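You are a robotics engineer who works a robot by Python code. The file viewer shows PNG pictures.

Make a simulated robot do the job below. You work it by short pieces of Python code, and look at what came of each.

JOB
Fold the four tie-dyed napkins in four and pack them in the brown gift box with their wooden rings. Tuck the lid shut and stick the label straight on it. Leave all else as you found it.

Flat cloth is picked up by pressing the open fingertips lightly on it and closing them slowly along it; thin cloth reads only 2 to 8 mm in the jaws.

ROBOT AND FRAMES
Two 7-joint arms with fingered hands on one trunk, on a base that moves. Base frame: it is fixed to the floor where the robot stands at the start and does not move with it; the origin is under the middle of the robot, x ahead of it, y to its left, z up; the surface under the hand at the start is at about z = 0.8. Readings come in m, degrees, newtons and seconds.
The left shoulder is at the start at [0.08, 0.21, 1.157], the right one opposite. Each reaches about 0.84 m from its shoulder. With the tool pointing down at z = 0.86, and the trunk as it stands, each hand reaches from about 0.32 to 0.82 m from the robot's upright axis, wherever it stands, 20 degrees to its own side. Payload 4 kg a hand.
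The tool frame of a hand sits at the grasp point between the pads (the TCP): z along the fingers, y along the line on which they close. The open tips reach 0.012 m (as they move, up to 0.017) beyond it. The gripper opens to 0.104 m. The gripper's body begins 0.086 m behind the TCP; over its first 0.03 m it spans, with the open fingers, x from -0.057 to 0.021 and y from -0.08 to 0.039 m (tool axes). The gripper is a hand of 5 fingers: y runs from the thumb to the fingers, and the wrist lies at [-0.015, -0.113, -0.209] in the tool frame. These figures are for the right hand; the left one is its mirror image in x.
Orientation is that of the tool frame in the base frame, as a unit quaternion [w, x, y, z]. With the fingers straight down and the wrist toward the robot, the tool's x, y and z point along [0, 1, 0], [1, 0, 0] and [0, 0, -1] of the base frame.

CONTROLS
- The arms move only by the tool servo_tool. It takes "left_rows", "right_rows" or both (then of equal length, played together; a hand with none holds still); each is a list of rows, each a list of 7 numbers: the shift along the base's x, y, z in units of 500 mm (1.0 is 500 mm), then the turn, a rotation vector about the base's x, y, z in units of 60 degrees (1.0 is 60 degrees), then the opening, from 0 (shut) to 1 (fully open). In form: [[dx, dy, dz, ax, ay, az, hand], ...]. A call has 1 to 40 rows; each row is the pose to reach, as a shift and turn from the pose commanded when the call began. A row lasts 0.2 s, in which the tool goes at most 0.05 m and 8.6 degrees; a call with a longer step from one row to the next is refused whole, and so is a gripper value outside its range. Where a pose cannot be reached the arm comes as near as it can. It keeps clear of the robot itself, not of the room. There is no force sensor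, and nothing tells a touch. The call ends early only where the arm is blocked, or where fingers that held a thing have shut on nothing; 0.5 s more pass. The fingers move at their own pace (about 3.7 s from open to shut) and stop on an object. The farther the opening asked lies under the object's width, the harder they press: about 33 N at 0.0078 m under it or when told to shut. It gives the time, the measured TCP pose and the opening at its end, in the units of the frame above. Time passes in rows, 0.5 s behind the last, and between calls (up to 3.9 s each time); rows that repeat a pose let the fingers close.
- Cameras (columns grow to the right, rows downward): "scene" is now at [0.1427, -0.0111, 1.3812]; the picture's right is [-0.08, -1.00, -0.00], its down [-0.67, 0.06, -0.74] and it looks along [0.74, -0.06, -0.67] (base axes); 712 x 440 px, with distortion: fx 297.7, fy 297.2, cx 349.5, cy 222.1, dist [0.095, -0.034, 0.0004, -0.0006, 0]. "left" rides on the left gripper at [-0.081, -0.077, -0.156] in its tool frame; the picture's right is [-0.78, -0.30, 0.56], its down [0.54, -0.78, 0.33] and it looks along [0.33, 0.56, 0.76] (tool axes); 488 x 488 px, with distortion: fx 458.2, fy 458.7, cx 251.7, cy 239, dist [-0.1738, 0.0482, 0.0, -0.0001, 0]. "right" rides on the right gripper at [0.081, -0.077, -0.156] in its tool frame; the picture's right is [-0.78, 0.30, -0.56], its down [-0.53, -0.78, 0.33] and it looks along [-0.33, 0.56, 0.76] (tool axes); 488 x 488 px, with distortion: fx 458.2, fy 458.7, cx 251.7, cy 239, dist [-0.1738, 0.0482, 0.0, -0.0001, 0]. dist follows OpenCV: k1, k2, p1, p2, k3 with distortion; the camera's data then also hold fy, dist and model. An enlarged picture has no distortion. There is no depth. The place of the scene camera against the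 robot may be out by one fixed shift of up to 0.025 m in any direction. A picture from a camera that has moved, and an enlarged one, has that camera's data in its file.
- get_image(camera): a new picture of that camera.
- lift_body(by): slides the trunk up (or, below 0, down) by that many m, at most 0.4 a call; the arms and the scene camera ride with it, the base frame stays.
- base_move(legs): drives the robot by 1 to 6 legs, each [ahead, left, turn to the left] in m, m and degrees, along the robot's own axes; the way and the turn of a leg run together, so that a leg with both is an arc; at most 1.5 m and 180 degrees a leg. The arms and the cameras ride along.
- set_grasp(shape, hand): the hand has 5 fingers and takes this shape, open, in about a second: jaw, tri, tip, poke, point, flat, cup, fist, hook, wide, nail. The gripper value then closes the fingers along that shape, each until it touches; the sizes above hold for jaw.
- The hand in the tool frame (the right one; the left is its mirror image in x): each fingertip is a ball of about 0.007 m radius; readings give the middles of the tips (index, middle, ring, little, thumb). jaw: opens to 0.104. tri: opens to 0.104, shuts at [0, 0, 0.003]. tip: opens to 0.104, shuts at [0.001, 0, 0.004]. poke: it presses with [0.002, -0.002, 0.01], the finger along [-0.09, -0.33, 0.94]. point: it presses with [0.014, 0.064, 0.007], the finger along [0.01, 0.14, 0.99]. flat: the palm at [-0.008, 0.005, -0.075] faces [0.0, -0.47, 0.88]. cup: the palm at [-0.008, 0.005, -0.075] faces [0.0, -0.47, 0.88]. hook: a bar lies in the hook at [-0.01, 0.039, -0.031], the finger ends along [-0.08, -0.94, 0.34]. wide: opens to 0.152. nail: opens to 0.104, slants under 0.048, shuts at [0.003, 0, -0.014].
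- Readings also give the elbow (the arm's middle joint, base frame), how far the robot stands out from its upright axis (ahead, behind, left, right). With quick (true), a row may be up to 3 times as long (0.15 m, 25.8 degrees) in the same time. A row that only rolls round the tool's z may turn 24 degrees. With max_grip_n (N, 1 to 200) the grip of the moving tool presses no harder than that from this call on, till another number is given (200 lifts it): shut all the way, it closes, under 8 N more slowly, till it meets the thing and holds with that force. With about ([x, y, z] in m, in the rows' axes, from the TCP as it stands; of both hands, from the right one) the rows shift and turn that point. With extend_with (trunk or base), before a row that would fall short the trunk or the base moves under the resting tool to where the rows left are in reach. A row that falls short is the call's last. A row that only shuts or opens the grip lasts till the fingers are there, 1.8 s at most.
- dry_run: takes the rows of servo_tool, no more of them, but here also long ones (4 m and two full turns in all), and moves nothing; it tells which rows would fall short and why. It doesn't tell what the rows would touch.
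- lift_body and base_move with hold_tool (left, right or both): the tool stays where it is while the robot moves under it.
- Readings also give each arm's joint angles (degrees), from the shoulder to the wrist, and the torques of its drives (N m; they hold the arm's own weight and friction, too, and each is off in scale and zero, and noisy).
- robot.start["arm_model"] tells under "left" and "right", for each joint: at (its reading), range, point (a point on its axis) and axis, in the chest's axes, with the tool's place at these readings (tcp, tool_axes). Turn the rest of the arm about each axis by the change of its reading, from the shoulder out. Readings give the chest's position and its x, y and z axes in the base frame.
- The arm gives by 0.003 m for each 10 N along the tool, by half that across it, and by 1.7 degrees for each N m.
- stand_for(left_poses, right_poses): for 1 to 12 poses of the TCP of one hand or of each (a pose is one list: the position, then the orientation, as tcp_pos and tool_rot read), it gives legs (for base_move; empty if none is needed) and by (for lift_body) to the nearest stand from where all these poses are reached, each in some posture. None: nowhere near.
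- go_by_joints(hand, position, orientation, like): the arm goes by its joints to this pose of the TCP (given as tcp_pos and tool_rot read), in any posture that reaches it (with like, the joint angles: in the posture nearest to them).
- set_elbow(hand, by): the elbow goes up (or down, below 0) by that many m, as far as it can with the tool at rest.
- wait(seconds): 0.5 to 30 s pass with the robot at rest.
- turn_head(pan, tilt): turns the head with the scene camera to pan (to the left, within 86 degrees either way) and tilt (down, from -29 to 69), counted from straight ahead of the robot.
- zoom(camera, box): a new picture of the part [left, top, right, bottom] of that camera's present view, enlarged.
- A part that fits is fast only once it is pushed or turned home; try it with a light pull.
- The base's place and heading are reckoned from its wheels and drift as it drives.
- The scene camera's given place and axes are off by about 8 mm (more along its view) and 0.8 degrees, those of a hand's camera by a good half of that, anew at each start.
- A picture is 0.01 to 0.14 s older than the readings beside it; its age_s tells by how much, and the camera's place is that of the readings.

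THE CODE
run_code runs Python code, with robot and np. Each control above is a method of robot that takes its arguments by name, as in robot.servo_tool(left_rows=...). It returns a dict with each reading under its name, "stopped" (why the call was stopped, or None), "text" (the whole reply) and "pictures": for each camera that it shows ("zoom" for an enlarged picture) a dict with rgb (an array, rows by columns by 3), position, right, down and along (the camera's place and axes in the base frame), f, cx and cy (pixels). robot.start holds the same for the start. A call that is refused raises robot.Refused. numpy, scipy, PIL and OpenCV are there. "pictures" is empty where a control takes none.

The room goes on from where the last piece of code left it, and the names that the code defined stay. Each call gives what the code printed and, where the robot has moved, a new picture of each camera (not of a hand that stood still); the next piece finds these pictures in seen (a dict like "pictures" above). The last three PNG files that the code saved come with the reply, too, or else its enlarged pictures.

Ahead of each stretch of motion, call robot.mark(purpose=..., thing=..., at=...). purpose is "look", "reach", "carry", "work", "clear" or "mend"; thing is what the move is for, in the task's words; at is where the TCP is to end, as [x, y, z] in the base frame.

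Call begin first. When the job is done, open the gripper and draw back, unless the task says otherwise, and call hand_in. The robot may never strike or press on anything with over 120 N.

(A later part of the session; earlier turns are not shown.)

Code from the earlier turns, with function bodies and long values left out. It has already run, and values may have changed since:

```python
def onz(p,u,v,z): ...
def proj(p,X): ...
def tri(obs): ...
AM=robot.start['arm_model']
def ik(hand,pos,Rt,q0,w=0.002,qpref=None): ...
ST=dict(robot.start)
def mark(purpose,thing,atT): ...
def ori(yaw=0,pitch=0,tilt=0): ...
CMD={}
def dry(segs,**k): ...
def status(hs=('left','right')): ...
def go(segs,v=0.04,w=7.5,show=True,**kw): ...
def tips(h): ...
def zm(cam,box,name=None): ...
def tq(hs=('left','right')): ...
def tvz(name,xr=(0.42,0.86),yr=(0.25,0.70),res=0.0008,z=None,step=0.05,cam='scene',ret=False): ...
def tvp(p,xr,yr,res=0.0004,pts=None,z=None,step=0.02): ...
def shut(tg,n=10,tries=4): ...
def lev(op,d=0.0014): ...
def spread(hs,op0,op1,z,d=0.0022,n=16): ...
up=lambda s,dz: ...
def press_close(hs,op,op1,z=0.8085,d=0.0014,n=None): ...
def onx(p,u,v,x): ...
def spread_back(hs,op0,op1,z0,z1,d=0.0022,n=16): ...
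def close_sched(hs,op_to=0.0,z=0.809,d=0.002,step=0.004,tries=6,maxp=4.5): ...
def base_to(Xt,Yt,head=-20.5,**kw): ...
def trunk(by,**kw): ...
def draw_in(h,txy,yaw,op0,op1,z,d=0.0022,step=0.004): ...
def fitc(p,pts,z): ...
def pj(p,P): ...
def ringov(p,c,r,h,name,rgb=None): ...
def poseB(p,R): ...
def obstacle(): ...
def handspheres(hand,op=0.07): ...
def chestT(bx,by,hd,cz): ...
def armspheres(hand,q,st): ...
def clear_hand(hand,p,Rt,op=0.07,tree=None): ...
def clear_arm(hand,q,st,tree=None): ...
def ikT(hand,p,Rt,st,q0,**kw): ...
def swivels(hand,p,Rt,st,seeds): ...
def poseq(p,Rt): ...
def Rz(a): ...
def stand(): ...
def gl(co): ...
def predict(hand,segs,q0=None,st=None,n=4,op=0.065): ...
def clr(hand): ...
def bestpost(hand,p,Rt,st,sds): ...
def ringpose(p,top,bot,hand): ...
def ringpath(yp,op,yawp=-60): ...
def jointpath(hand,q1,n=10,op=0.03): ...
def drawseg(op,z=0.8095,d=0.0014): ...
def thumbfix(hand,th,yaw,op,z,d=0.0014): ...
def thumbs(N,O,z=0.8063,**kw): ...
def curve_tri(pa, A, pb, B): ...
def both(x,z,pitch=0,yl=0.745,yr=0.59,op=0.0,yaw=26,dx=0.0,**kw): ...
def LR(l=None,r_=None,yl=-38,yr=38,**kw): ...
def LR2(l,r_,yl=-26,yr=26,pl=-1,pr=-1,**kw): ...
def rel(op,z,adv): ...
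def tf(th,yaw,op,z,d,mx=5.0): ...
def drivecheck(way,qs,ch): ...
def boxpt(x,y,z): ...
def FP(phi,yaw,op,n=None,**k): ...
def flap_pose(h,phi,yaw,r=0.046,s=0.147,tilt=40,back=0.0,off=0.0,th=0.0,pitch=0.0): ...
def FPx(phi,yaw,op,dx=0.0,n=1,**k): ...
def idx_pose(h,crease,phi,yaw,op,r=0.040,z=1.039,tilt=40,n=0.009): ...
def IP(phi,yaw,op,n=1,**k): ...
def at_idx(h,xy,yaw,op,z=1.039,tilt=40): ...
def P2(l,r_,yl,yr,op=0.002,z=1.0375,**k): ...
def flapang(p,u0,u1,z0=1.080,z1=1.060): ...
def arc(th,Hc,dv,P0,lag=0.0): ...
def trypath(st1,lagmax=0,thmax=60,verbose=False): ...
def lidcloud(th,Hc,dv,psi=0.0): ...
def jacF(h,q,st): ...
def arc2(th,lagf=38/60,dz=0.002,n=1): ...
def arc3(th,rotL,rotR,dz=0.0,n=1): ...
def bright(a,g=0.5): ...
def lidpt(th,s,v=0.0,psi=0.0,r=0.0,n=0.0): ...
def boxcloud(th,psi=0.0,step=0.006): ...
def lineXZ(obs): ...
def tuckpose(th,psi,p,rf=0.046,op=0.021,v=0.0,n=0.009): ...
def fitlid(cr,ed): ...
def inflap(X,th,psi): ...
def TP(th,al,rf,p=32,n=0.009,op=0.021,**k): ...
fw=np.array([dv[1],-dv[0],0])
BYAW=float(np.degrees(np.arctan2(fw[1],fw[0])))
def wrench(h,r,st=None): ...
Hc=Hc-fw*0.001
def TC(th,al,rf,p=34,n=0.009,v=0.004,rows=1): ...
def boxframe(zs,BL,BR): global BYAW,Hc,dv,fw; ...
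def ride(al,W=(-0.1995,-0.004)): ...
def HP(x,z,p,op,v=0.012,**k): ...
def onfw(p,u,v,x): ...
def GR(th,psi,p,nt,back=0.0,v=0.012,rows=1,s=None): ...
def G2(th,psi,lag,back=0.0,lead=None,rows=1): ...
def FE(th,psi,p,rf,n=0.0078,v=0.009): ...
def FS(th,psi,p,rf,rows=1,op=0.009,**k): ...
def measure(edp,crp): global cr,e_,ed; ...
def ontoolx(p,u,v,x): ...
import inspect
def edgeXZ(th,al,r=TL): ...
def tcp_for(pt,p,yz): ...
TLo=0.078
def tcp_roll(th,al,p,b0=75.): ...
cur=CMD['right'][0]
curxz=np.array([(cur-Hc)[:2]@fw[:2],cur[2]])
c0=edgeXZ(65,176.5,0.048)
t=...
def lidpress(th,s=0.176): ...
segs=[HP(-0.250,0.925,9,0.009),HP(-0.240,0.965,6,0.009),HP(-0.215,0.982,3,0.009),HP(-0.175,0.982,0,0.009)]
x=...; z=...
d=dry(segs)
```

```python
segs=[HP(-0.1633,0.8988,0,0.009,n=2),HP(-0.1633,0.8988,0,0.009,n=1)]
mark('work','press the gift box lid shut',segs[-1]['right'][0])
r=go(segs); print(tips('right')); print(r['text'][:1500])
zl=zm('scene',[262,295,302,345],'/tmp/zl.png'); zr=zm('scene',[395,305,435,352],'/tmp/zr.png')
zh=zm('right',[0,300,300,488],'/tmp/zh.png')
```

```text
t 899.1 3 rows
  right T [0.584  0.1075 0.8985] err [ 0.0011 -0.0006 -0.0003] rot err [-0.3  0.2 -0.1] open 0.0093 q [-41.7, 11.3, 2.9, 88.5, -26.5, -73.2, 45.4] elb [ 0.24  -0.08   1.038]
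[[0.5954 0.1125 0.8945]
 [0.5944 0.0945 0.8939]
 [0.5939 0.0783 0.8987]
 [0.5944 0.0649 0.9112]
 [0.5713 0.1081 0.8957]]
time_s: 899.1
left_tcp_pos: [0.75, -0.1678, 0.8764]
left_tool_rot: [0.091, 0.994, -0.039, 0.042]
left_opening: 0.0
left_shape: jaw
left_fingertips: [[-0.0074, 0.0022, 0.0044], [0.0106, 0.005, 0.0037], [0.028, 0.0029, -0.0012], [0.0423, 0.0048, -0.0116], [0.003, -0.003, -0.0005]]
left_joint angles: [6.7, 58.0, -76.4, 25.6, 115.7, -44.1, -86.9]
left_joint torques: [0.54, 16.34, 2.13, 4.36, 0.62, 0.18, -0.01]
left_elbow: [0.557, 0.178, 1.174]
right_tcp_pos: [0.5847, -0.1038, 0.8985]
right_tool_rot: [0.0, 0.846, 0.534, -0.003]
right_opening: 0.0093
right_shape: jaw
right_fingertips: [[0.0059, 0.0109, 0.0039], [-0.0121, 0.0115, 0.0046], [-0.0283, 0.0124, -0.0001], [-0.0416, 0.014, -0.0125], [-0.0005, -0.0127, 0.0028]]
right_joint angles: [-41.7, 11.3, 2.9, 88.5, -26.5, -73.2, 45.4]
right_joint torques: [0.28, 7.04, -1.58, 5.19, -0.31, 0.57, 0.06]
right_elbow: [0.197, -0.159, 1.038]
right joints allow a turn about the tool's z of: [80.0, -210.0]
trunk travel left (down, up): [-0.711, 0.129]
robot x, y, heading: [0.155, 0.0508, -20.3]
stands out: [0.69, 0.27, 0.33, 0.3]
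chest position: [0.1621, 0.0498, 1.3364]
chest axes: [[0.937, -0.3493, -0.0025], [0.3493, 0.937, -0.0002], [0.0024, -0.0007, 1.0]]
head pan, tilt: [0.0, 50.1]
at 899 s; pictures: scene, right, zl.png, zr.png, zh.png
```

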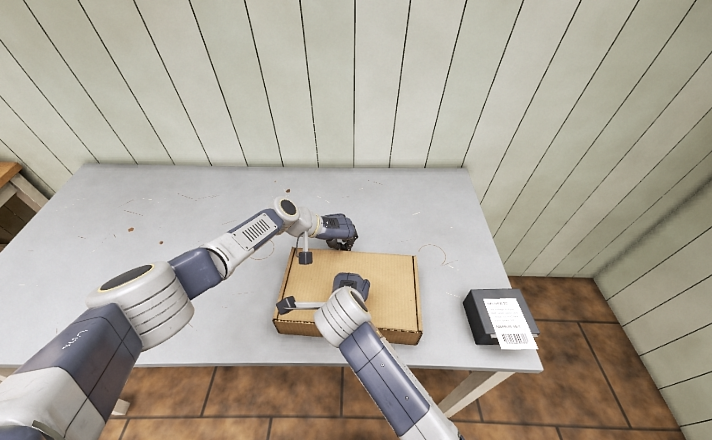

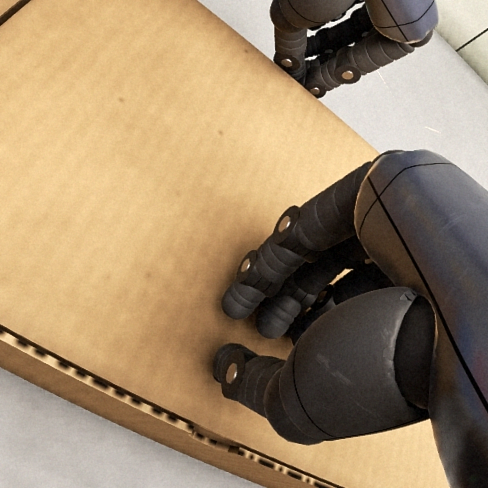

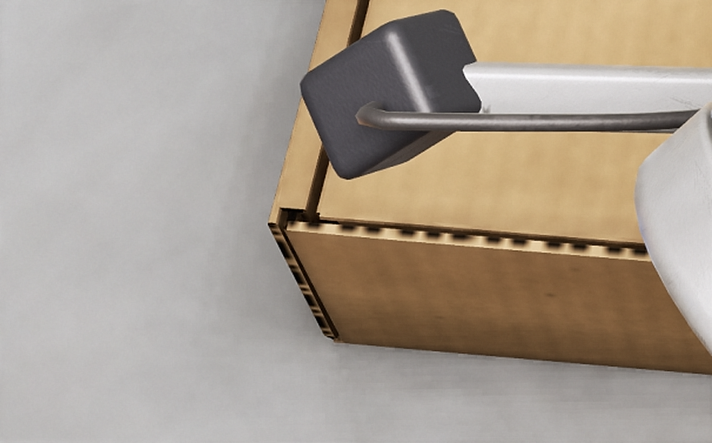

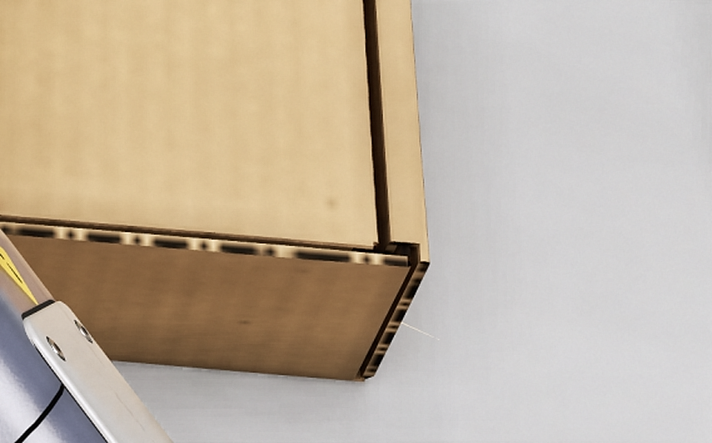

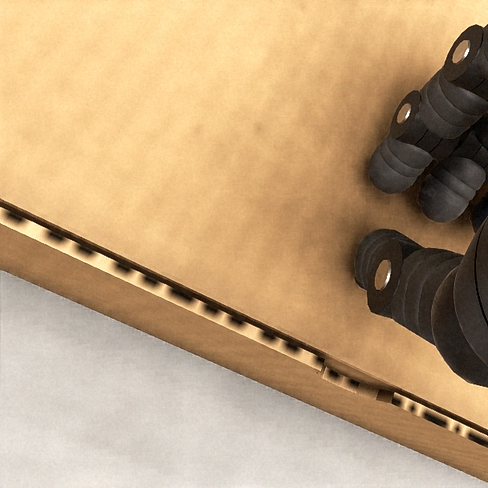

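```python
zl=zm('scene',[455,280,555,360],'/tmp/zl.png')
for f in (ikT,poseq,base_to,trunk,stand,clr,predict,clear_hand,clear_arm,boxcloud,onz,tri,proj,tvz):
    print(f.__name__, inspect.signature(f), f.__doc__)
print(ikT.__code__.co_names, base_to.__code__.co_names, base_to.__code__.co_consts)
stand()
```

```text
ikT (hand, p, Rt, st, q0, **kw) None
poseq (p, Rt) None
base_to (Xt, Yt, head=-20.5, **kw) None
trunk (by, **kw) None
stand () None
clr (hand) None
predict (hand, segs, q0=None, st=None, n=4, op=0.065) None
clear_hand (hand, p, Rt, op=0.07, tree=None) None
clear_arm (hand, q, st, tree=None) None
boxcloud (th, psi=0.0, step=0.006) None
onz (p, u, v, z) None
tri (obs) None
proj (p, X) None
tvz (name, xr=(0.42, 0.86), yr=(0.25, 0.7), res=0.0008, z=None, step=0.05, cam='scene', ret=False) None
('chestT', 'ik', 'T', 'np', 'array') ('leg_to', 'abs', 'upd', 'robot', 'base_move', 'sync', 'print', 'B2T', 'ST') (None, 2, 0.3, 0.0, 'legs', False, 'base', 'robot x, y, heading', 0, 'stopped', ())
at 899 s; pictures: zl.png
```

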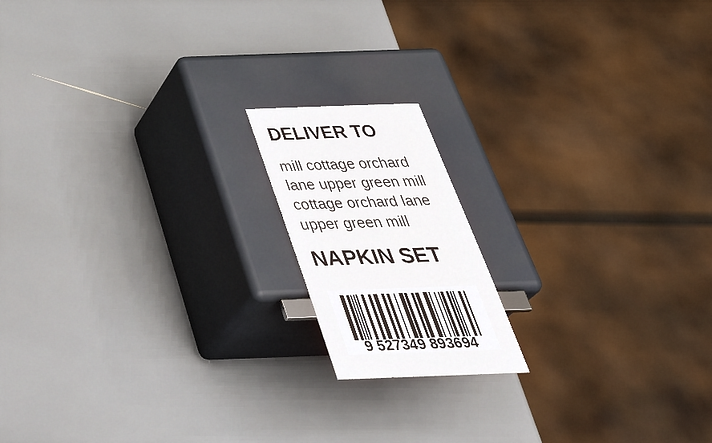

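```python
for n,(u,v) in dict(FL=(246,109),FR=(419,103),NR=(529,372),NL=(337,379),plateL=(286,318),plateR=(531,309),plateLb=(282,301),dispFL=(254,297),dispFR=(541,287),dispBL=(178,58),dispBR=(440,50)).items():
    print(n, np.round(onz(zl,u,v,0.8745),4))
print(stand())
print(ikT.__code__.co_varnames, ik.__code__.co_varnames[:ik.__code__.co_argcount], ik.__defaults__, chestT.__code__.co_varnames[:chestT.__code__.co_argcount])
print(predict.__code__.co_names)
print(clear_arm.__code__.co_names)
print(AM['right'].keys() if isinstance(AM['right'],dict) else type(AM['right']))
```

```text
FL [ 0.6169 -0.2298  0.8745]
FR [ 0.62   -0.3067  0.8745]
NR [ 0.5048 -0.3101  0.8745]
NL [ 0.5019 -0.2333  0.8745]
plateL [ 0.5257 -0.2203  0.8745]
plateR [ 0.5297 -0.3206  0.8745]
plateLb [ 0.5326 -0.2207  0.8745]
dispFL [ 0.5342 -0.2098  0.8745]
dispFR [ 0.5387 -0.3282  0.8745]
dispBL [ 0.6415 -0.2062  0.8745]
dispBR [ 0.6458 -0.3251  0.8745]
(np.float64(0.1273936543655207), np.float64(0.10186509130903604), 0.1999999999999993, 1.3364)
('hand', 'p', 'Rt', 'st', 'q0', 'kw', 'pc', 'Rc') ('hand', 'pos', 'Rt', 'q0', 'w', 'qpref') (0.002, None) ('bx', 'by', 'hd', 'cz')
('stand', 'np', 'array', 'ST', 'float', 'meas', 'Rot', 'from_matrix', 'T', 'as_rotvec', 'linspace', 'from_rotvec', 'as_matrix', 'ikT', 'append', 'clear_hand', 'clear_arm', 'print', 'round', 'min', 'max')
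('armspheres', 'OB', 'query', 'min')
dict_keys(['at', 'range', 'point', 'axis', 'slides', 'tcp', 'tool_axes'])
at 899 s; pictures: none, as the robot has not moved
```

```python
print(np.array(AM['right']['range']).tolist())
q0=np.array(ST['right_joint angles']); 
out=ikT('right',np.array([0.584,0.1075,0.8985]),ori(BYAW,0,0),stand(),q0); print(out)
print(chestT(0.127,0.102,0.2,1.3364))
print(np.round(AM['right']['point'],3))
```

```text
[[-107.0, 107.0], [-66.0, 124.0], [-147.0, 147.0], [2.0, 147.0], [-164.0, 164.0], [-115.0, 115.0], [-172.0, 172.0]]
(array([-41.2922,  11.5367,   3.1812,  87.8182, -26.1106, -72.3737,  45.0988]), np.float64(4.297243417899197e-09), np.float64(4.810326066031041e-06))
(array([0.131 , 0.102 , 1.3364]), array([[ 1.    , -0.0035,  0.    ],
       [ 0.0035,  1.    ,  0.    ],
       [ 0.    ,  0.    ,  1.    ]]))
[[ 0.077 -0.208  0.07 ]
 [ 0.078 -0.208  0.   ]
 [ 0.098 -0.274 -0.058]
 [ 0.127 -0.426 -0.201]
 [ 0.174 -0.372 -0.134]
 [ 0.304 -0.282 -0.005]
 [ 0.347 -0.283 -0.061]]
at 899 s; pictures: none, as the robot has not moved
```

```python
RNG={h:np.array(AM[h]['range']) for h in ('left','right')}
def marg(h,q): return float(np.min(np.minimum(q-RNG[h][:,0],RNG[h][:,1]-q)))
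qs=np.array([-58.9,-1.1,-12.7,59.2,-111.4,-89.1,123.8])
Ppick=np.array([0.5145,-0.2713,0.875]); Pplace=np.array([0.600,0.095,0.93])
for cz in (1.3364,1.24,1.14):
  for bx in (0.127,0.06,0.0,-0.06):
    for by in (0.102,0.0,-0.1):
        st=(bx,by,0.2,cz); line='cz %.2f bx %.2f by %.2f |'%(cz,bx,by)
        for P,Rt in ((Ppick,ori(2,-67,0)),(Ppick,ori(2,-80,0)),(Ppick,ori(2,-90,0)),(Pplace,ori(BYAW,-67,0))):
            q,e1,e2=ikT('right',P,Rt,st,qs)
            line+=(' ok m%3.0f q4 %3.0f q6 %4.0f |'%(marg('right',q),q[3],q[5]) if e1<1e-3 and e2<0.3 else ' -- %.3f %.1f        |'%(e1,e2))
        print(line)
```

```text
cz 1.34 bx 0.13 by 0.10 | -- 0.002 3.9        | -- 0.005 9.6        | -- 0.009 14.9        | ok m 44 q4  60 q6  -71 |
cz 1.34 bx 0.13 by 0.00 | ok m  9 q4  61 q6  -83 | ok m  2 q4  40 q6 -102 | -- 0.003 5.3        | ok m 33 q4  40 q6  -82 |
cz 1.34 bx 0.13 by -0.10 | ok m 20 q4  63 q6  -79 | ok m 10 q4  43 q6  -94 | -- 0.000 0.6        | -- 0.002 2.9        |
cz 1.34 bx 0.06 by 0.10 | -- 0.002 5.1        | -- 0.006 11.1        | -- 0.010 16.9        | ok m 39 q4  51 q6  -64 |
cz 1.34 bx 0.06 by 0.00 | ok m  7 q4  56 q6  -76 | -- 0.001 2.4        | -- 0.006 9.2        | ok m 26 q4  28 q6  -76 |
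cz 1.34 bx 0.06 by -0.10 | ok m 15 q4  59 q6  -68 | ok m  2 q4  37 q6  -86 | -- 0.005 6.6        | -- 0.006 7.2        |
cz 1.34 bx 0.00 by 0.10 | -- 0.003 7.1        | -- 0.008 14.1        | -- 0.013 20.5        | ok m 34 q4  39 q6  -62 |
cz 1.34 bx 0.00 by 0.00 | ok m  2 q4  49 q6  -71 | -- 0.005 7.5        | -- 0.011 14.9        | ok m  2 q4   4 q6  -75 |
cz 1.34 bx 0.00 by -0.10 | ok m  2 q4  52 q6  -58 | -- 0.005 6.1        | -- 0.012 14.1        | -- 0.011 12.6        |
cz 1.34 bx -0.06 by 0.10 | -- 0.008 11.6        | -- 0.016 19.7        | -- 0.022 26.6        | ok m 17 q4  19 q6  -64 |
cz 1.34 bx -0.06 by 0.00 | -- 0.006 6.5        | -- 0.005 7.9        | -- 0.009 14.7        | -- 0.006 6.9        |
cz 1.34 bx -0.06 by -0.10 | ok m  2 q4  41 q6  -58 | -- 0.002 2.7        | -- 0.007 10.4        | -- 0.021 19.3        |
cz 1.24 bx 0.13 by 0.10 | ok m  3 q4  79 q6  -80 | ok m  2 q4  65 q6 -109 | -- 0.002 3.7        | ok m 52 q4  84 q6  -63 |
cz 1.24 bx 0.13 by 0.00 | ok m 14 q4  88 q6  -75 | ok m 13 q4  74 q6  -89 | ok m  9 q4  61 q6 -100 | ok m 41 q4  67 q6  -74 |
cz 1.24 bx 0.13 by -0.10 | ok m 27 q4  90 q6  -71 | ok m 25 q4  76 q6  -84 | ok m 18 q4  64 q6  -95 | ok m 33 q4  41 q6  -82 |
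cz 1.24 bx 0.06 by 0.10 | ok m  2 q4  75 q6  -72 | -- 0.001 2.0        | -- 0.003 5.8        | ok m 48 q4  76 q6  -53 |
cz 1.24 bx 0.06 by 0.00 | ok m 18 q4  84 q6  -65 | ok m 11 q4  69 q6  -82 | ok m  6 q4  55 q6  -95 | ok m 49 q4  58 q6  -66 |
cz 1.24 bx 0.06 by -0.10 | ok m 30 q4  86 q6  -58 | ok m 19 q4  71 q6  -74 | ok m 10 q4  58 q6  -85 | ok m 27 q4  29 q6  -76 |
cz 1.24 bx 0.00 by 0.10 | ok m  2 q4  68 q6  -74 | -- 0.002 4.2        | -- 0.005 8.9        | ok m 45 q4  66 q6  -48 |
cz 1.24 bx 0.00 by 0.00 | ok m 15 q4  77 q6  -60 | ok m  5 q4  62 q6  -79 | -- 0.001 1.4        | ok m 45 q4  47 q6  -62 |
cz 1.24 bx 0.00 by -0.10 | ok m 25 q4  80 q6  -49 | ok m 12 q4  64 q6  -70 | ok m  2 q4  49 q6  -79 | ok m  4 q4   6 q6  -74 |
cz 1.24 bx -0.06 by 0.10 | -- 0.001 2.3        | -- 0.004 8.2        | -- 0.009 14.3        | ok m 43 q4  53 q6  -47 |
cz 1.24 bx -0.06 by 0.00 | ok m  2 q4  69 q6  -56 | -- 0.002 2.7        | -- 0.008 10.0        | ok m 29 q4  31 q6  -60 |
cz 1.24 bx -0.06 by -0.10 | ok m  2 q4  71 q6  -36 | ok m  2 q4  54 q6  -60 | ok m  2 q4  37 q6  -81 | -- 0.006 6.6        |
cz 1.14 bx 0.13 by 0.10 | -- 0.002 4.0        | -- 0.000 0.7        | ok m  2 q4  80 q6  -96 | ok m 45 q4 102 q6  -57 |
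cz 1.14 bx 0.13 by 0.00 | ok m  2 q4 111 q6  -64 | ok m  9 q4  99 q6  -80 | ok m 15 q4  89 q6  -89 | ok m 46 q4  85 q6  -69 |
cz 1.14 bx 0.13 by -0.10 | ok m 18 q4 113 q6  -62 | ok m 23 q4 101 q6  -74 | ok m 29 q4  91 q6  -83 | ok m 38 q4  62 q6  -77 |
cz 1.14 bx 0.06 by 0.10 | ok m  2 q4  96 q6  -52 | ok m  3 q4  85 q6  -78 | ok m  2 q4  75 q6  -92 | ok m 53 q4  94 q6  -47 |
cz 1.14 bx 0.06 by 0.00 | ok m 10 q4 106 q6  -53 | ok m 16 q4  94 q6  -70 | ok m 15 q4  83 q6  -81 | ok m 55 q4  77 q6  -60 |
cz 1.14 bx 0.06 by -0.10 | ok m 29 q4 108 q6  -46 | ok m 31 q4  96 q6  -62 | ok m 23 q4  86 q6  -72 | ok m 45 q4  53 q6  -70 |
cz 1.14 bx 0.00 by 0.10 | ok m  2 q4  90 q6  -52 | ok m  3 q4  78 q6  -73 | -- 0.000 0.6        | ok m 62 q4  84 q6  -41 |
cz 1.14 bx 0.00 by 0.00 | ok m 16 q4  99 q6  -46 | ok m 17 q4  87 q6  -65 | ok m  9 q4  76 q6  -79 | ok m 61 q4  67 q6  -54 |
cz 1.14 bx 0.00 by -0.10 | ok m 40 q4 101 q6  -32 | ok m 25 q4  89 q6  -52 | ok m 17 q4  78 q6  -67 | ok m 39 q4  41 q6  -65 |
cz 1.14 bx -0.06 by 0.10 | ok m  2 q4  81 q6  -51 | -- 0.000 0.5        | -- 0.002 4.6        | ok m 59 q4  72 q6  -37 |
cz 1.14 bx -0.06 by 0.00 | ok m  9 q4  90 q6  -46 | ok m  2 q4  78 q6  -64 | ok m  2 q4  66 q6  -67 | ok m 52 q4  54 q6  -50 |
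cz 1.14 bx -0.06 by -0.10 | ok m 13 q4  93 q6  -32 | ok m  2 q4  80 q6  -40 | ok m  2 q4  68 q6  -57 | ok m 21 q4  23 q6  -62 |
at 899 s; pictures: none, as the robot has not moved
```

```python
ql=np.array(ST['left_joint angles'])
for st in [(0.11,-0.06,0.2,1.22),(0.127,-0.06,0.2,1.22),(0.127,-0.04,0.2,1.2)]:
    print(st)
    for P,Rt in ((np.array([0.455,-0.273,0.875]),ori(2,-85,0)),(Ppick,ori(2,-85,0)),(Ppick+[0,0,0.06],ori(2,-80,0)),(Pplace,ori(BYAW,-67,0)),(Pplace+[-0.08,0,0.01],ori(BYAW,-67,0))):
        q,e1,e2=ikT('right',P,Rt,st,qs); print('  R',P,q.round(0),round(e1,4),round(e2,1),round(marg('right',q)))
    for yw in (-75,-55,-35):
        for p in (-5,-20):
            q,e1,e2=ikT('left',np.array([0.69,0.087,0.90]),ori(yw,p,0),st,ql); print('  L',yw,p,q.round(0),round(e1,4),round(e2,1),round(marg('left',q)))
```

```text
(0.11, -0.06, 0.2, 1.22)
  R [ 0.455 -0.273  0.875] [ -72.  -40.   10.   77. -125.  -96.  150.] 0.0 0.0 19
  R [ 0.5145 -0.2713  0.875 ] [ -76.  -35.   23.   75. -127.  -87.  153.] 0.0 0.0 19
  R [ 0.5145 -0.2713  0.935 ] [ -72.  -45.   21.   95. -122.  -75.  145.] 0.0 0.0 21
  R [0.6   0.095 0.93 ] [ -59.   25.  -10.   55. -103.  -76.  104.] 0.0 0.0 39
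  R [0.52  0.095 0.94 ] [ -67.   19.  -13.   65. -100.  -86.   98.] 0.0 0.0 29
  L -75 -5 [ 39.  72. -87.  60. 111. -61. -65.] 0.0 0.0 52
  L -75 -20 [ 43.  63. -79.  57. 117. -63. -79.] 0.0 0.0 47
  L -55 -5 [ 45.  74. -95.  74.  99. -44. -36.] 0.0 0.0 50
  L -55 -20 [ 53.  64. -91.  76. 108. -39. -55.] 0.0 0.0 54
  L -35 -5 [ 45.  52. -72.  84.  55. -59.  -7.] 0.0 0.0 56
  L -35 -20 [ 50.  34. -62.  89.  52. -51. -25.] 0.0 0.0 57
(0.127, -0.06, 0.2, 1.22)
  R [ 0.455 -0.273  0.875] [ -72.  -41.    7.   78. -125.  -99.  149.] 0.0 0.0 16
  R [ 0.5145 -0.2713  0.875 ] [ -75.  -36.   19.   76. -127.  -89.  152.] 0.0 0.0 20
  R [ 0.5145 -0.2713  0.935 ] [ -71.  -47.   18.   96. -122.  -78.  144.] 0.0 0.0 19
  R [0.6   0.095 0.93 ] [ -61.   23.  -10.   57. -102.  -78.  103.] 0.0 0.0 37
  R [0.52  0.095 0.94 ] [ -69.   19.  -14.   66. -100.  -88.   97.] 0.0 0.0 27
  L -75 -5 [ 42.  72. -89.  66. 110. -60. -63.] 0.0 0.0 52
  L -75 -20 [ 47.  62. -81.  63. 117. -62. -77.] 0.0 0.0 47
  L -55 -5 [ 48.  74. -96.  78.  97. -44. -33.] 0.0 0.0 50
  L -55 -20 [ 57.  64. -94.  80. 108. -37. -53.] 0.0 0.0 50
  L -35 -5 [ 47.  49. -71.  88.  51. -61.  -7.] 0.0 0.0 54
  L -35 -20 [ 52.  29. -60.  93.  50. -54. -27.] 0.0 0.0 54
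(0.127, -0.04, 0.2, 1.2)
  R [ 0.455 -0.273  0.875] [ -72.  -46.    8.   83. -124.  -98.  149.] 0.0 0.0 17
  R [ 0.5145 -0.2713  0.875 ] [ -75.  -41.   20.   81. -125.  -88.  152.] 0.0 0.0 20
  R [ 0.5145 -0.2713  0.935 ] [ -72.  -52.   19.  100. -120.  -78.  145.] 0.0 0.0 14
  R [0.6   0.095 0.93 ] [ -59.   19.  -10.   66. -102.  -75.   99.] 0.0 0.0 40
  R [0.52  0.095 0.94 ] [ -67.   15.  -14.   74. -100.  -86.   93.] 0.0 0.0 29
  L -75 -5 [ 40.  74. -89.  68. 110. -59. -59.] 0.0 0.0 50
  L -75 -20 [ 46.  64. -82.  66. 116. -60. -73.] 0.0 0.0 48
  L -55 -5 [ 46.  75. -93.  80.  94. -46. -27.] 0.0 0.0 49
  L -55 -20 [ 54.  68. -95.  83. 106. -34. -46.] 0.0 0.0 52
  L -35 -5 [ 43.  50. -69.  90.  50. -64.  -2.] 0.0 0.0 51
  L -35 -20 [ 47.  30. -58.  95.  46. -57. -21.] 0.0 0.0 52
at 899 s; pictures: none, as the robot has not moved
```

```python
pL=CMD['left'][0].copy(); RL=CMD['left'][1]; print(pL)
segs=[dict(right=([0.583,0.106,0.925],ori(BYAW,-3,0),0.009),left=(pL+np.array([0.004,0.003,0.025]),RL,0.0),n=2),
      dict(right=([0.565,0.075,0.965],ori(-3,-22,0),0.015),left=([0.752,0.135,0.965],ori(-72,-11,4),0.0),n=3),
      dict(right=([0.482,-0.111,0.991],ori(2,-85,0),0.032),left=([0.67,0.39,1.09],ori(-55,-15,0),0.0),n=9)]
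d=dry(segs)
if 'every row' in d['text']:
    mark('clear','gift box lid',[0.482,-0.111,0.991])
    r=go(segs); status()
    zs=zm('scene',[235,215,465,385],'/tmp/z.png')
```

```text
[0.7597 0.1055 0.8754]
14 rows: every row is in reach
left fingertips at the last pose, as now bent (base frame): [[0.76, 0.125, 1.087], [0.778, 0.128, 1.088], [0.793, 0.134, 1.092], [0.806, 0.139, 1.104], [0.768, 0.134, 1.091]]
right fingertips at the last pose, as now bent (base frame): [[0.42, -0.27, 1.001], [0.414, -0.286, 1.002], [0.405, -0.301, 1.002], [0.389, -0.31, 1.005], [0.415, -0.274, 0.977]]
t 902.5 14 rows
  left T [0.6714 0.3898 1.0912] err [ 0.0014 -0.0002  0.0012] rot err [ 0.2 -0.3  0.6] open 0.0013 q [69.7, 72.8, -83.7, 78.6, 113.8, -59.1, -58.3] elb [0.291 0.588 1.246]
  right T [ 0.4833 -0.1114  0.9898] err [ 0.0013 -0.0004 -0.0012] rot err [-0.3  0.4 -0.1] open 0.031 q [-62.5, -38.1, 12.3, 77.3, -133.7, -89.4, 154.0] elb [ 0.115 -0.283  1.112]
  left T [0.6714 0.3898 1.0912] err [ 0.0014 -0.0002  0.0012] rot err [ 0.2 -0.3  0.6] open 0.0013 q [69.7, 72.8, -83.7, 78.6, 113.8, -59.1, -58.3] elb [0.291 0.588 1.246]
  right T [ 0.4833 -0.1114  0.9898] err [ 0.0013 -0.0004 -0.0012] rot err [-0.3  0.4 -0.1] open 0.031 q [-62.5, -38.1, 12.3, 77.3, -133.7, -89.4, 154.0] elb [ 0.115 -0.283  1.112]
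at 903 s; pictures: scene, right, left, z.png
```

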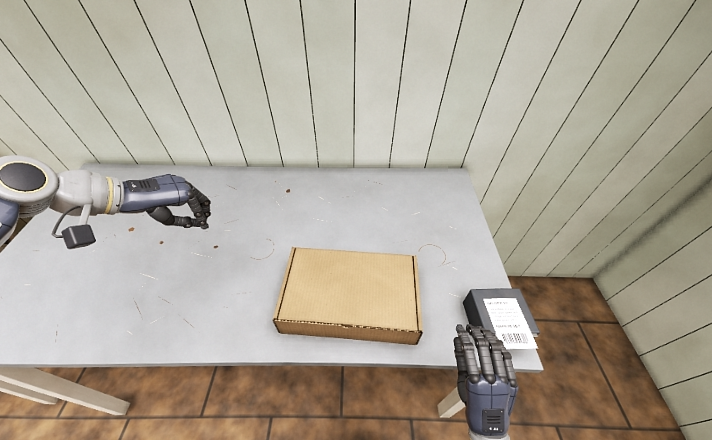

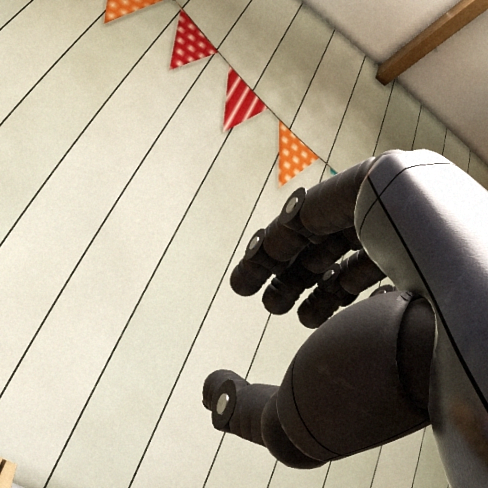

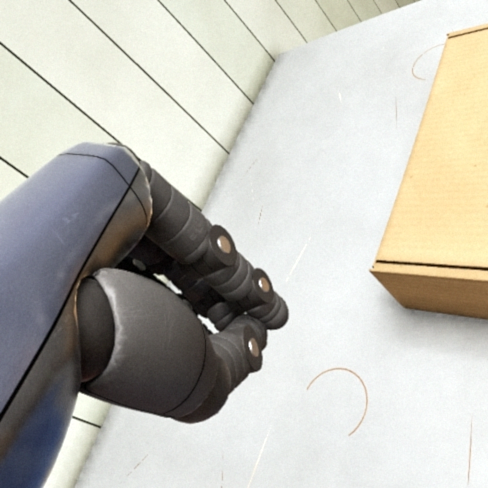

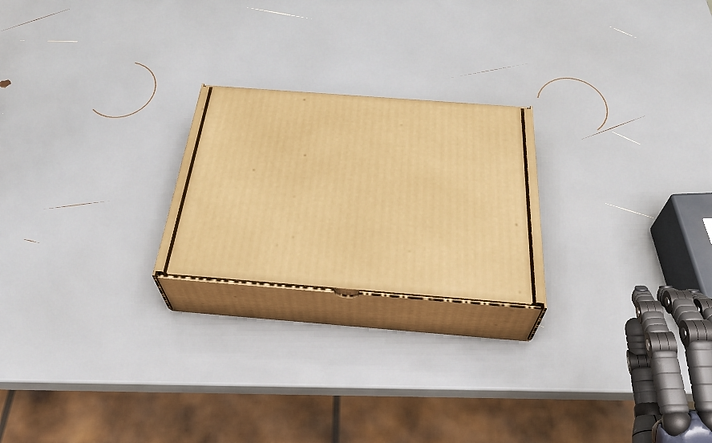

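```python
zbox0=zs; zlab0=zl
LC={n:onz(zs,u,v,0.887) for n,(u,v) in dict(BL=(212,86),BR=(521,107),FR=(531,303),FL=(167,273)).items()}
for n in LC: print(n,LC[n].round(4))
print('centre',np.mean(list(LC.values()),0).round(4),'yaws',[round(float(np.degrees(np.arctan2(*(d_[::-1])))),2) for d_ in ((LC['BL']-LC['FL'])[:2],(LC['BR']-LC['FR'])[:2])],[round(float(np.degrees(np.arctan2(*(d_[::-1]))))-90,2) for d_ in ((LC['BL']-LC['BR'])[:2],(LC['FL']-LC['FR'])[:2])])
mark('reach','label',[0.455,-0.273,0.875])
base_to(0.10,-0.06); status(); print(stand())
```

```text
BL [0.7569 0.2418 0.887 ]
BR [ 0.732 -0.074  0.887]
FR [ 0.5325 -0.056   0.887 ]
FL [0.5577 0.2572 0.887 ]
centre [0.6448 0.0923 0.887 ] yaws [-4.39, -5.14] [-4.51, -4.6]
base [ 0.1058 -0.0588] -20.5 None
  left T [0.6458 0.2256 1.0912] err [0. 0. 0.] rot err [0. 0. 0.] open 0.0004 q [69.7, 72.8, -83.7, 78.5, 113.8, -59.1, -58.3] elb [0.266 0.425 1.245]
  right T [ 0.4568 -0.2763  0.9903] err [0. 0. 0.] rot err [0. 0. 0.] open 0.031 q [-62.6, -38.0, 12.4, 77.1, -133.7, -89.8, 154.2] elb [ 0.09  -0.446  1.112]
(np.float64(0.10578286666999616), np.float64(-0.05877622920090922), 0.0, 1.3362)
at 905 s; pictures: scene, right, left
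```

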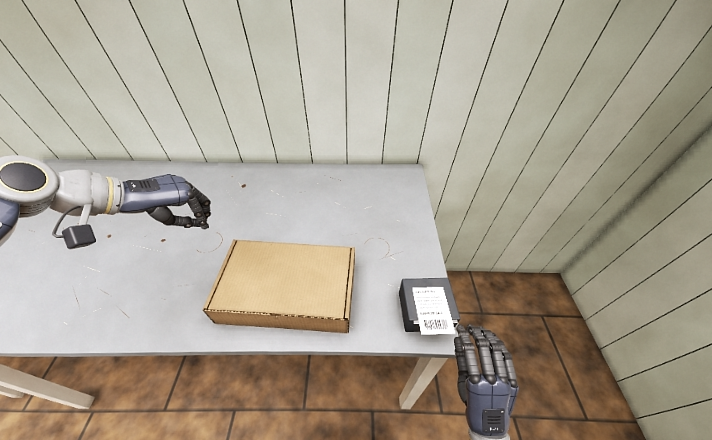

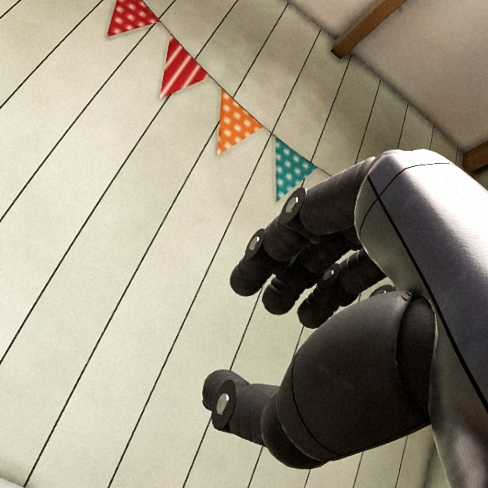

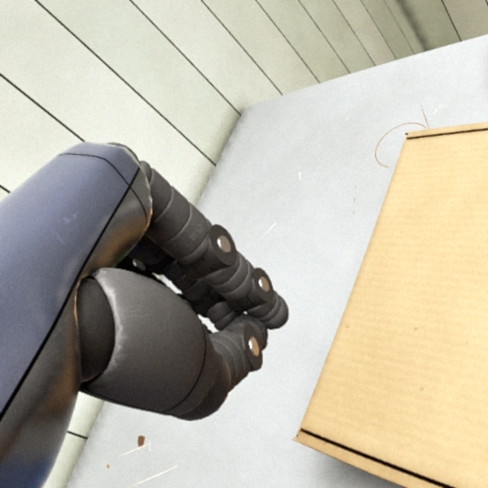

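```python
zlab1=zm('scene',[385,268,475,345],'/tmp/zl1.png')
trunk(-0.115); status(); print(stand())
zlab2=zm('scene',[390,250,500,350],'/tmp/zl2.png')
```

```text
chest z 1.2207 None
  left T [0.6456 0.2261 0.9767] err [0. 0. 0.] rot err [0. 0. 0.] open 0.0004 q [69.7, 73.0, -83.8, 78.6, 114.0, -59.0, -58.2] elb [0.266 0.425 1.131]
  right T [ 0.4565 -0.2758  0.8757] err [0. 0. 0.] rot err [0. 0. 0.] open 0.031 q [-62.7, -38.2, 12.4, 77.3, -133.6, -89.8, 154.1] elb [ 0.09  -0.447  0.997]
(np.float64(0.10584151315079506), np.float64(-0.05864754124385843), 0.0, 1.2207)
at 907 s; pictures: scene, right, left, zl1.png, zl2.png
```

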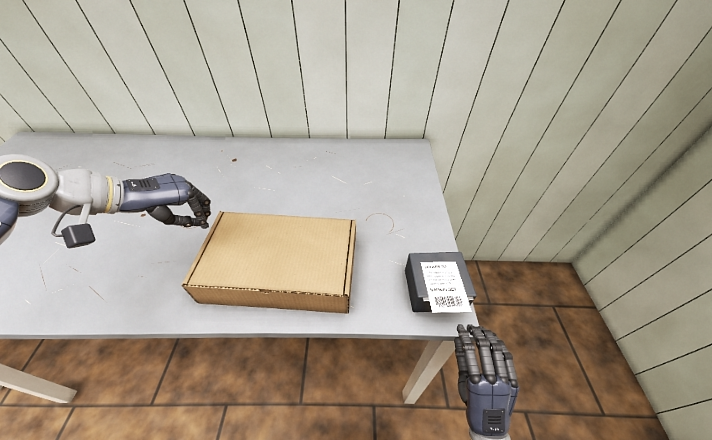

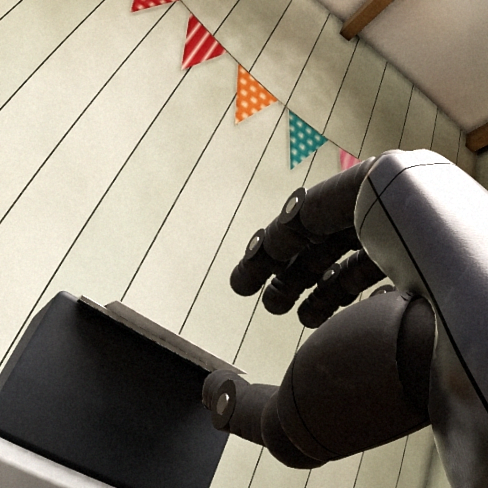

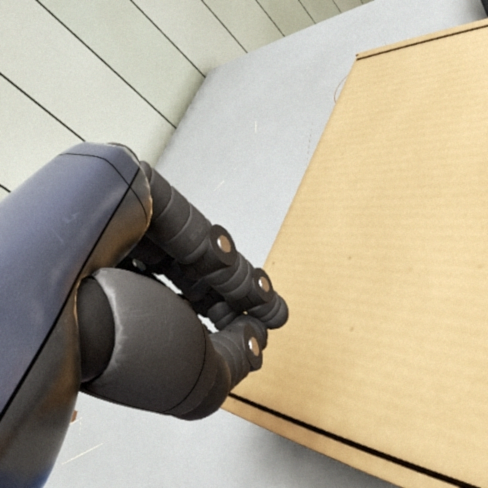

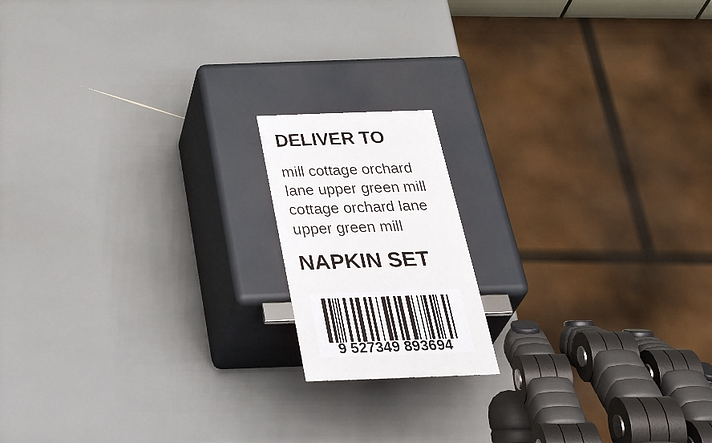

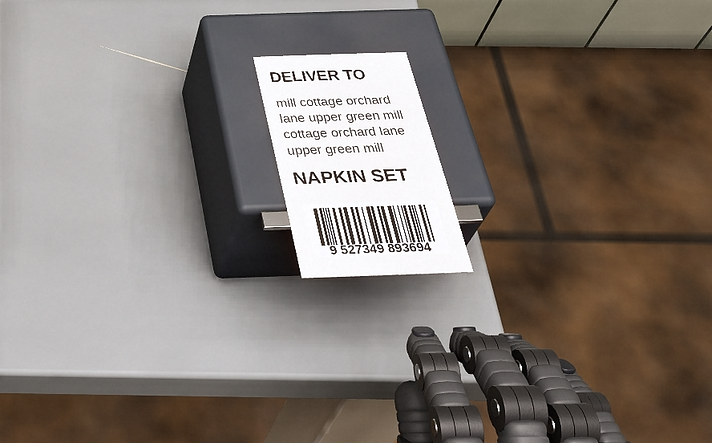

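```python
zh=zm('right',[60,240,270,450],'/tmp/zh.png')
for n,(a1,a2) in dict(FL=((256,115.5),(253,57)),FR=((431,110),(406,52)),NR=((499,373),(473,271)),NL=((304,381),(301,278))).items():
    print(n, tri([(zlab1,*a1),(zlab2,*a2)]), np.round(onz(zlab1,*a1,0.8745),4), np.round(onz(zlab2,*a2,0.8745),4))
```

```text
FL (array([ 0.6151, -0.2263,  0.8788]), [0.0, 0.0]) [ 0.6174 -0.2274  0.8745] [ 0.6179 -0.2275  0.8745]
FR (array([ 0.6162, -0.3014,  0.8819]), [0.0, 0.0]) [ 0.6202 -0.3039  0.8745] [ 0.6211 -0.3045  0.8745]
NR (array([ 0.5034, -0.3058,  0.8806]), [0.0, 0.0]) [ 0.5056 -0.308   0.8745] [ 0.5061 -0.3084  0.8745]
NL (array([ 0.5   , -0.2295,  0.8807]), [0.0001, 0.0001]) [ 0.5023 -0.2309  0.8745] [ 0.5027 -0.2314  0.8745]
at 907 s; pictures: zh.png
```

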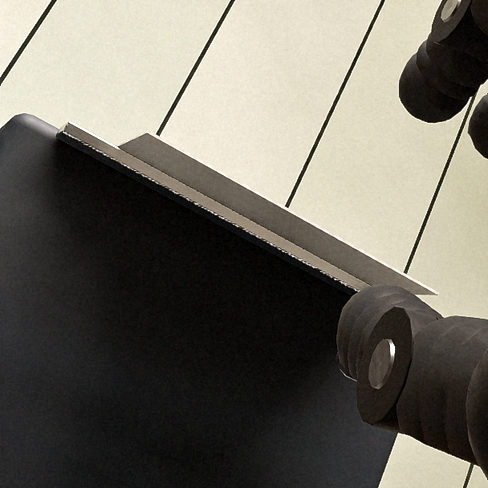

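```python
NLp=tri([(zh,147,133),(zlab2,301,278)]); NRp=tri([(zh,438,294),(zlab2,473,271)]); print(NLp,NRp)
print('plate',tri([(zh,68,124),(zlab2,264,227)]))
print(tips('right'))
zt=zm('right',[190,230,340,450],'/tmp/zt.png')
for t in tips('right'): print(np.round(proj(zt,t),1))
```

```text
(array([ 0.5036, -0.2312,  0.8726]), [0.0007, 0.0007]) (array([ 0.5069, -0.3083,  0.8733]), [0.0006, 0.0006])
plate (array([ 0.5279, -0.2186,  0.8723]), [0.0008, 0.0008])
[[ 0.4622 -0.2703  0.8962]
 [ 0.463  -0.2867  0.8987]
 [ 0.4588 -0.3044  0.9001]
 [ 0.4477 -0.3194  0.9028]
 [ 0.4572 -0.2763  0.8508]]
[[209.1 112.7]]
[[274.5 142.8]]
[[353.6 174.9]]
[[445.3 191.2]]
[[158.9 346.3]]
at 907 s; pictures: zt.png
```

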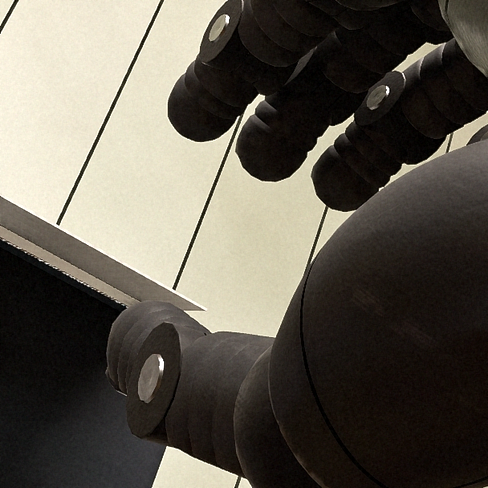

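```python
Rp=ori(2.3,-85,0); Pp=np.array([0.5142,-0.2693,0.8735])
segs=[dict(right=(Pp-np.array([0.02,0.001,-0.0005]),Rp,0.028),n=2),dict(right=(Pp,Rp,0.024),n=2),dict(right=(Pp,Rp,0.0),n=1),dict(right=(Pp,Rp,0.0),n=2)]
d=dry(segs)
if 'every row' in d['text']:
    mark('reach','label',Pp)
    r=go(segs,max_grip_n=10); print(tips('right')); print(ST['right_fingertips'])
    zl=zm('scene',[390,250,500,350],'/tmp/zl.png'); zh=zm('right',[90,180,340,430],'/tmp/zh.png')
```

```text
7 rows: every row is in reach
right fingertips at the last pose, as now bent (base frame): [[0.395, -0.428, 0.895], [0.39, -0.444, 0.896], [0.381, -0.459, 0.897], [0.365, -0.47, 0.9], [0.388, -0.432, 0.849]]
t 909.3 7 rows
  right T [ 0.5143 -0.269   0.8749] err [0.0001 0.0003 0.0014] rot err [-0.1 -0.2 -0. ] open 0.0 q [-69.2, -32.2, 24.1, 73.8, -134.2, -82.7, 156.6] elb [ 0.115 -0.431  0.977]
[[ 0.5192 -0.2633  0.8788]
 [ 0.5186 -0.2801  0.881 ]
 [ 0.5163 -0.2969  0.8807]
 [ 0.5035 -0.3127  0.8785]
 [ 0.516  -0.2687  0.869 ]]
[[0.0055, 0.0043, 0.0048], [-0.0112, 0.0064, 0.0034], [-0.0279, 0.0058, 0.0004], [-0.0432, 0.0024, -0.0127], [0.0003, -0.0057, 0.0022]]
at 909 s; pictures: scene, right, zl.png, zh.png
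```

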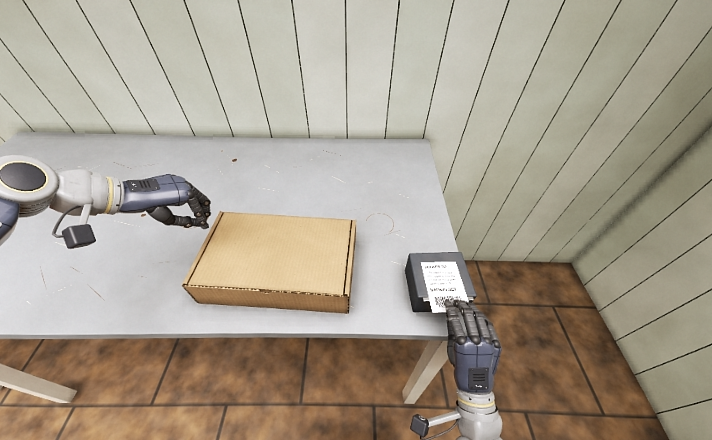

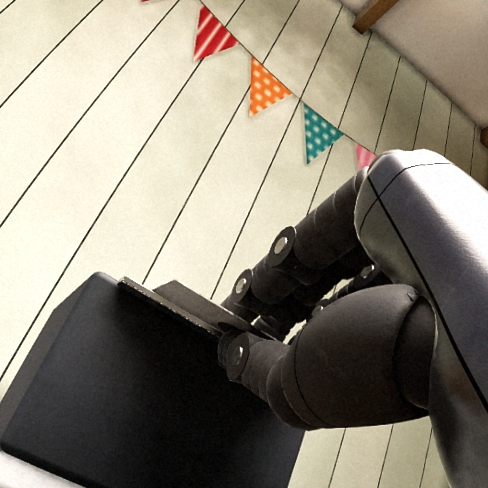

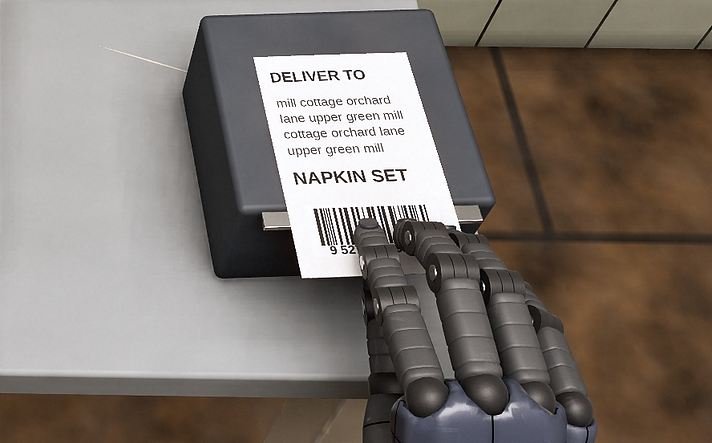

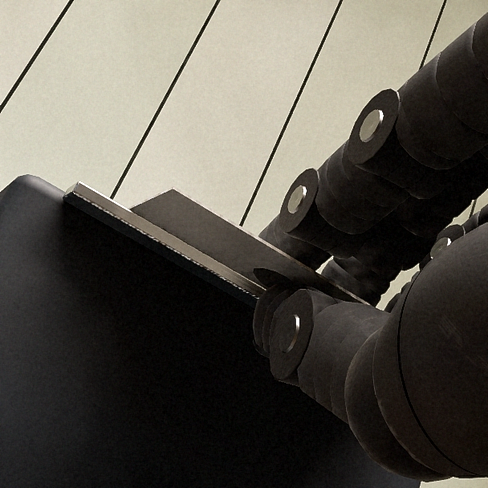

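```python
segs=[dict(right=(Pp+np.array([-0.008,-0.0003,0.003]),Rp,0.0),n=3),dict(right=(Pp+np.array([-0.03,-0.001,0.02]),Rp,0.0),n=4)]
mark('carry','label',segs[-1]['right'][0])
r=go(segs); print(ST['right_fingertips'])
zl=zm('scene',[390,250,510,360],'/tmp/zl.png'); zh=zm('right',[40,180,340,480],'/tmp/zh.png')
```

```text
t 911.2 7 rows
  right T [ 0.4837 -0.2697  0.8935] err [-0.0005  0.0006 -0.    ] rot err [-0.1 -0.   0. ] open 0.0 q [-65.6, -37.8, 17.2, 81.1, -132.8, -84.4, 153.0] elb [ 0.098 -0.448  0.995]
[[0.0053, 0.0032, 0.0046], [-0.0112, 0.0064, 0.0034], [-0.0276, 0.0036, 0.0004], [-0.0432, 0.0024, -0.0127], [0.0001, -0.0063, 0.0026]]
at 911 s; pictures: scene, right, zl.png, zh.png
```

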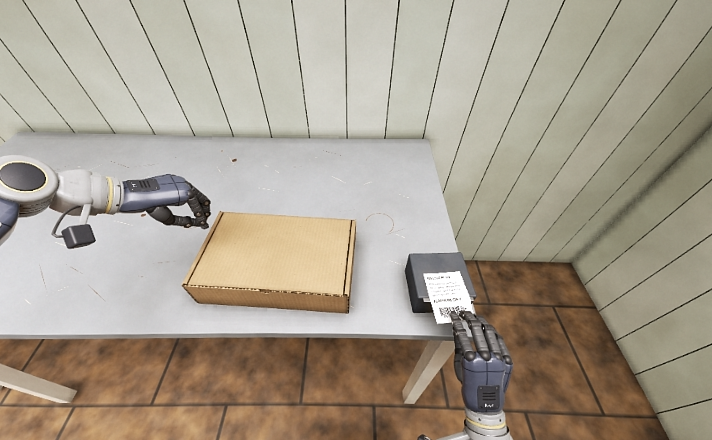

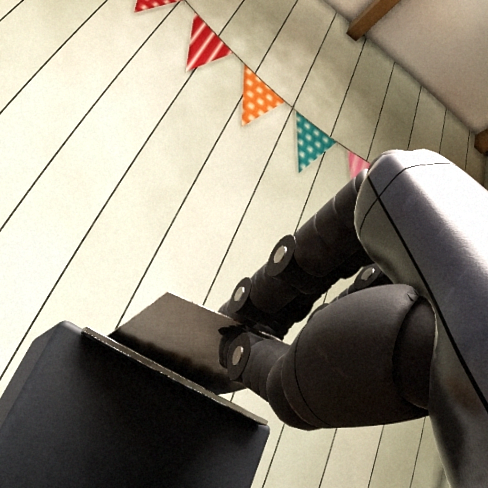

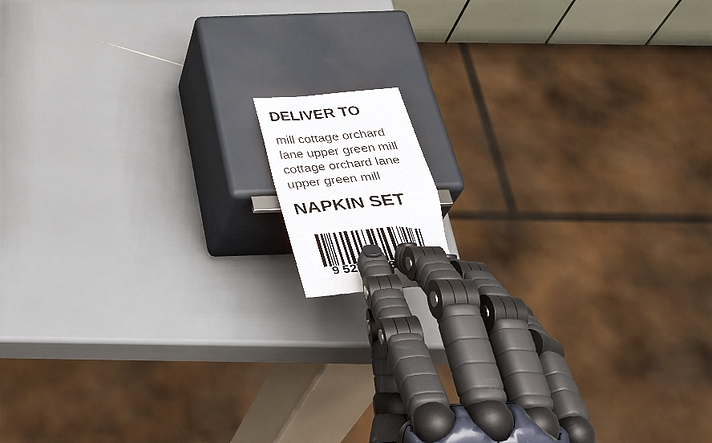

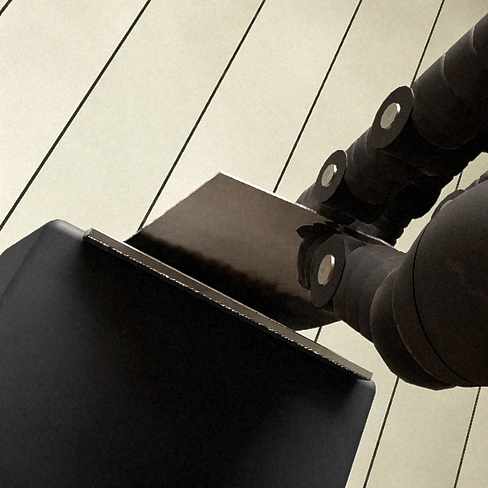

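```python
segs=[dict(right=([0.476,-0.270,0.925],Rp,0.0),n=3),dict(right=([0.478,-0.262,0.965],Rp,0.0),n=3),dict(right=([0.485,-0.235,0.995],ori(1.5,-85,0),0.0),n=3)]
d=dry(segs)
if 'every row' in d['text']:
    mark('carry','label',segs[-1]['right'][0])
    r=go(segs); print(ST['right_fingertips'])
    zl=zm('scene',[380,230,520,370],'/tmp/zl.png'); zh=zm('right',[40,180,348,488],'/tmp/zh.png')
```

```text
9 rows: every row is in reach
right fingertips at the last pose, as now bent (base frame): [[0.378, -0.385, 0.997], [0.373, -0.401, 1.0], [0.363, -0.416, 0.998], [0.347, -0.426, 0.998], [0.374, -0.39, 0.988]]
t 913.5 9 rows
  right T [ 0.4851 -0.2345  0.9949] err [ 0.0001  0.0005 -0.0001] rot err [-0.2  0.2  0.2] open 0.0 q [-61.8, -43.2, 14.2, 105.7, -130.3, -72.2, 138.2] elb [ 0.077 -0.461  1.016]
[[0.0053, 0.0032, 0.0046], [-0.0112, 0.0064, 0.0034], [-0.0278, 0.0037, -0.0017], [-0.0432, 0.0024, -0.0127], [0.0001, -0.0063, 0.0026]]
at 913 s; pictures: scene, right, zl.png, zh.png
```

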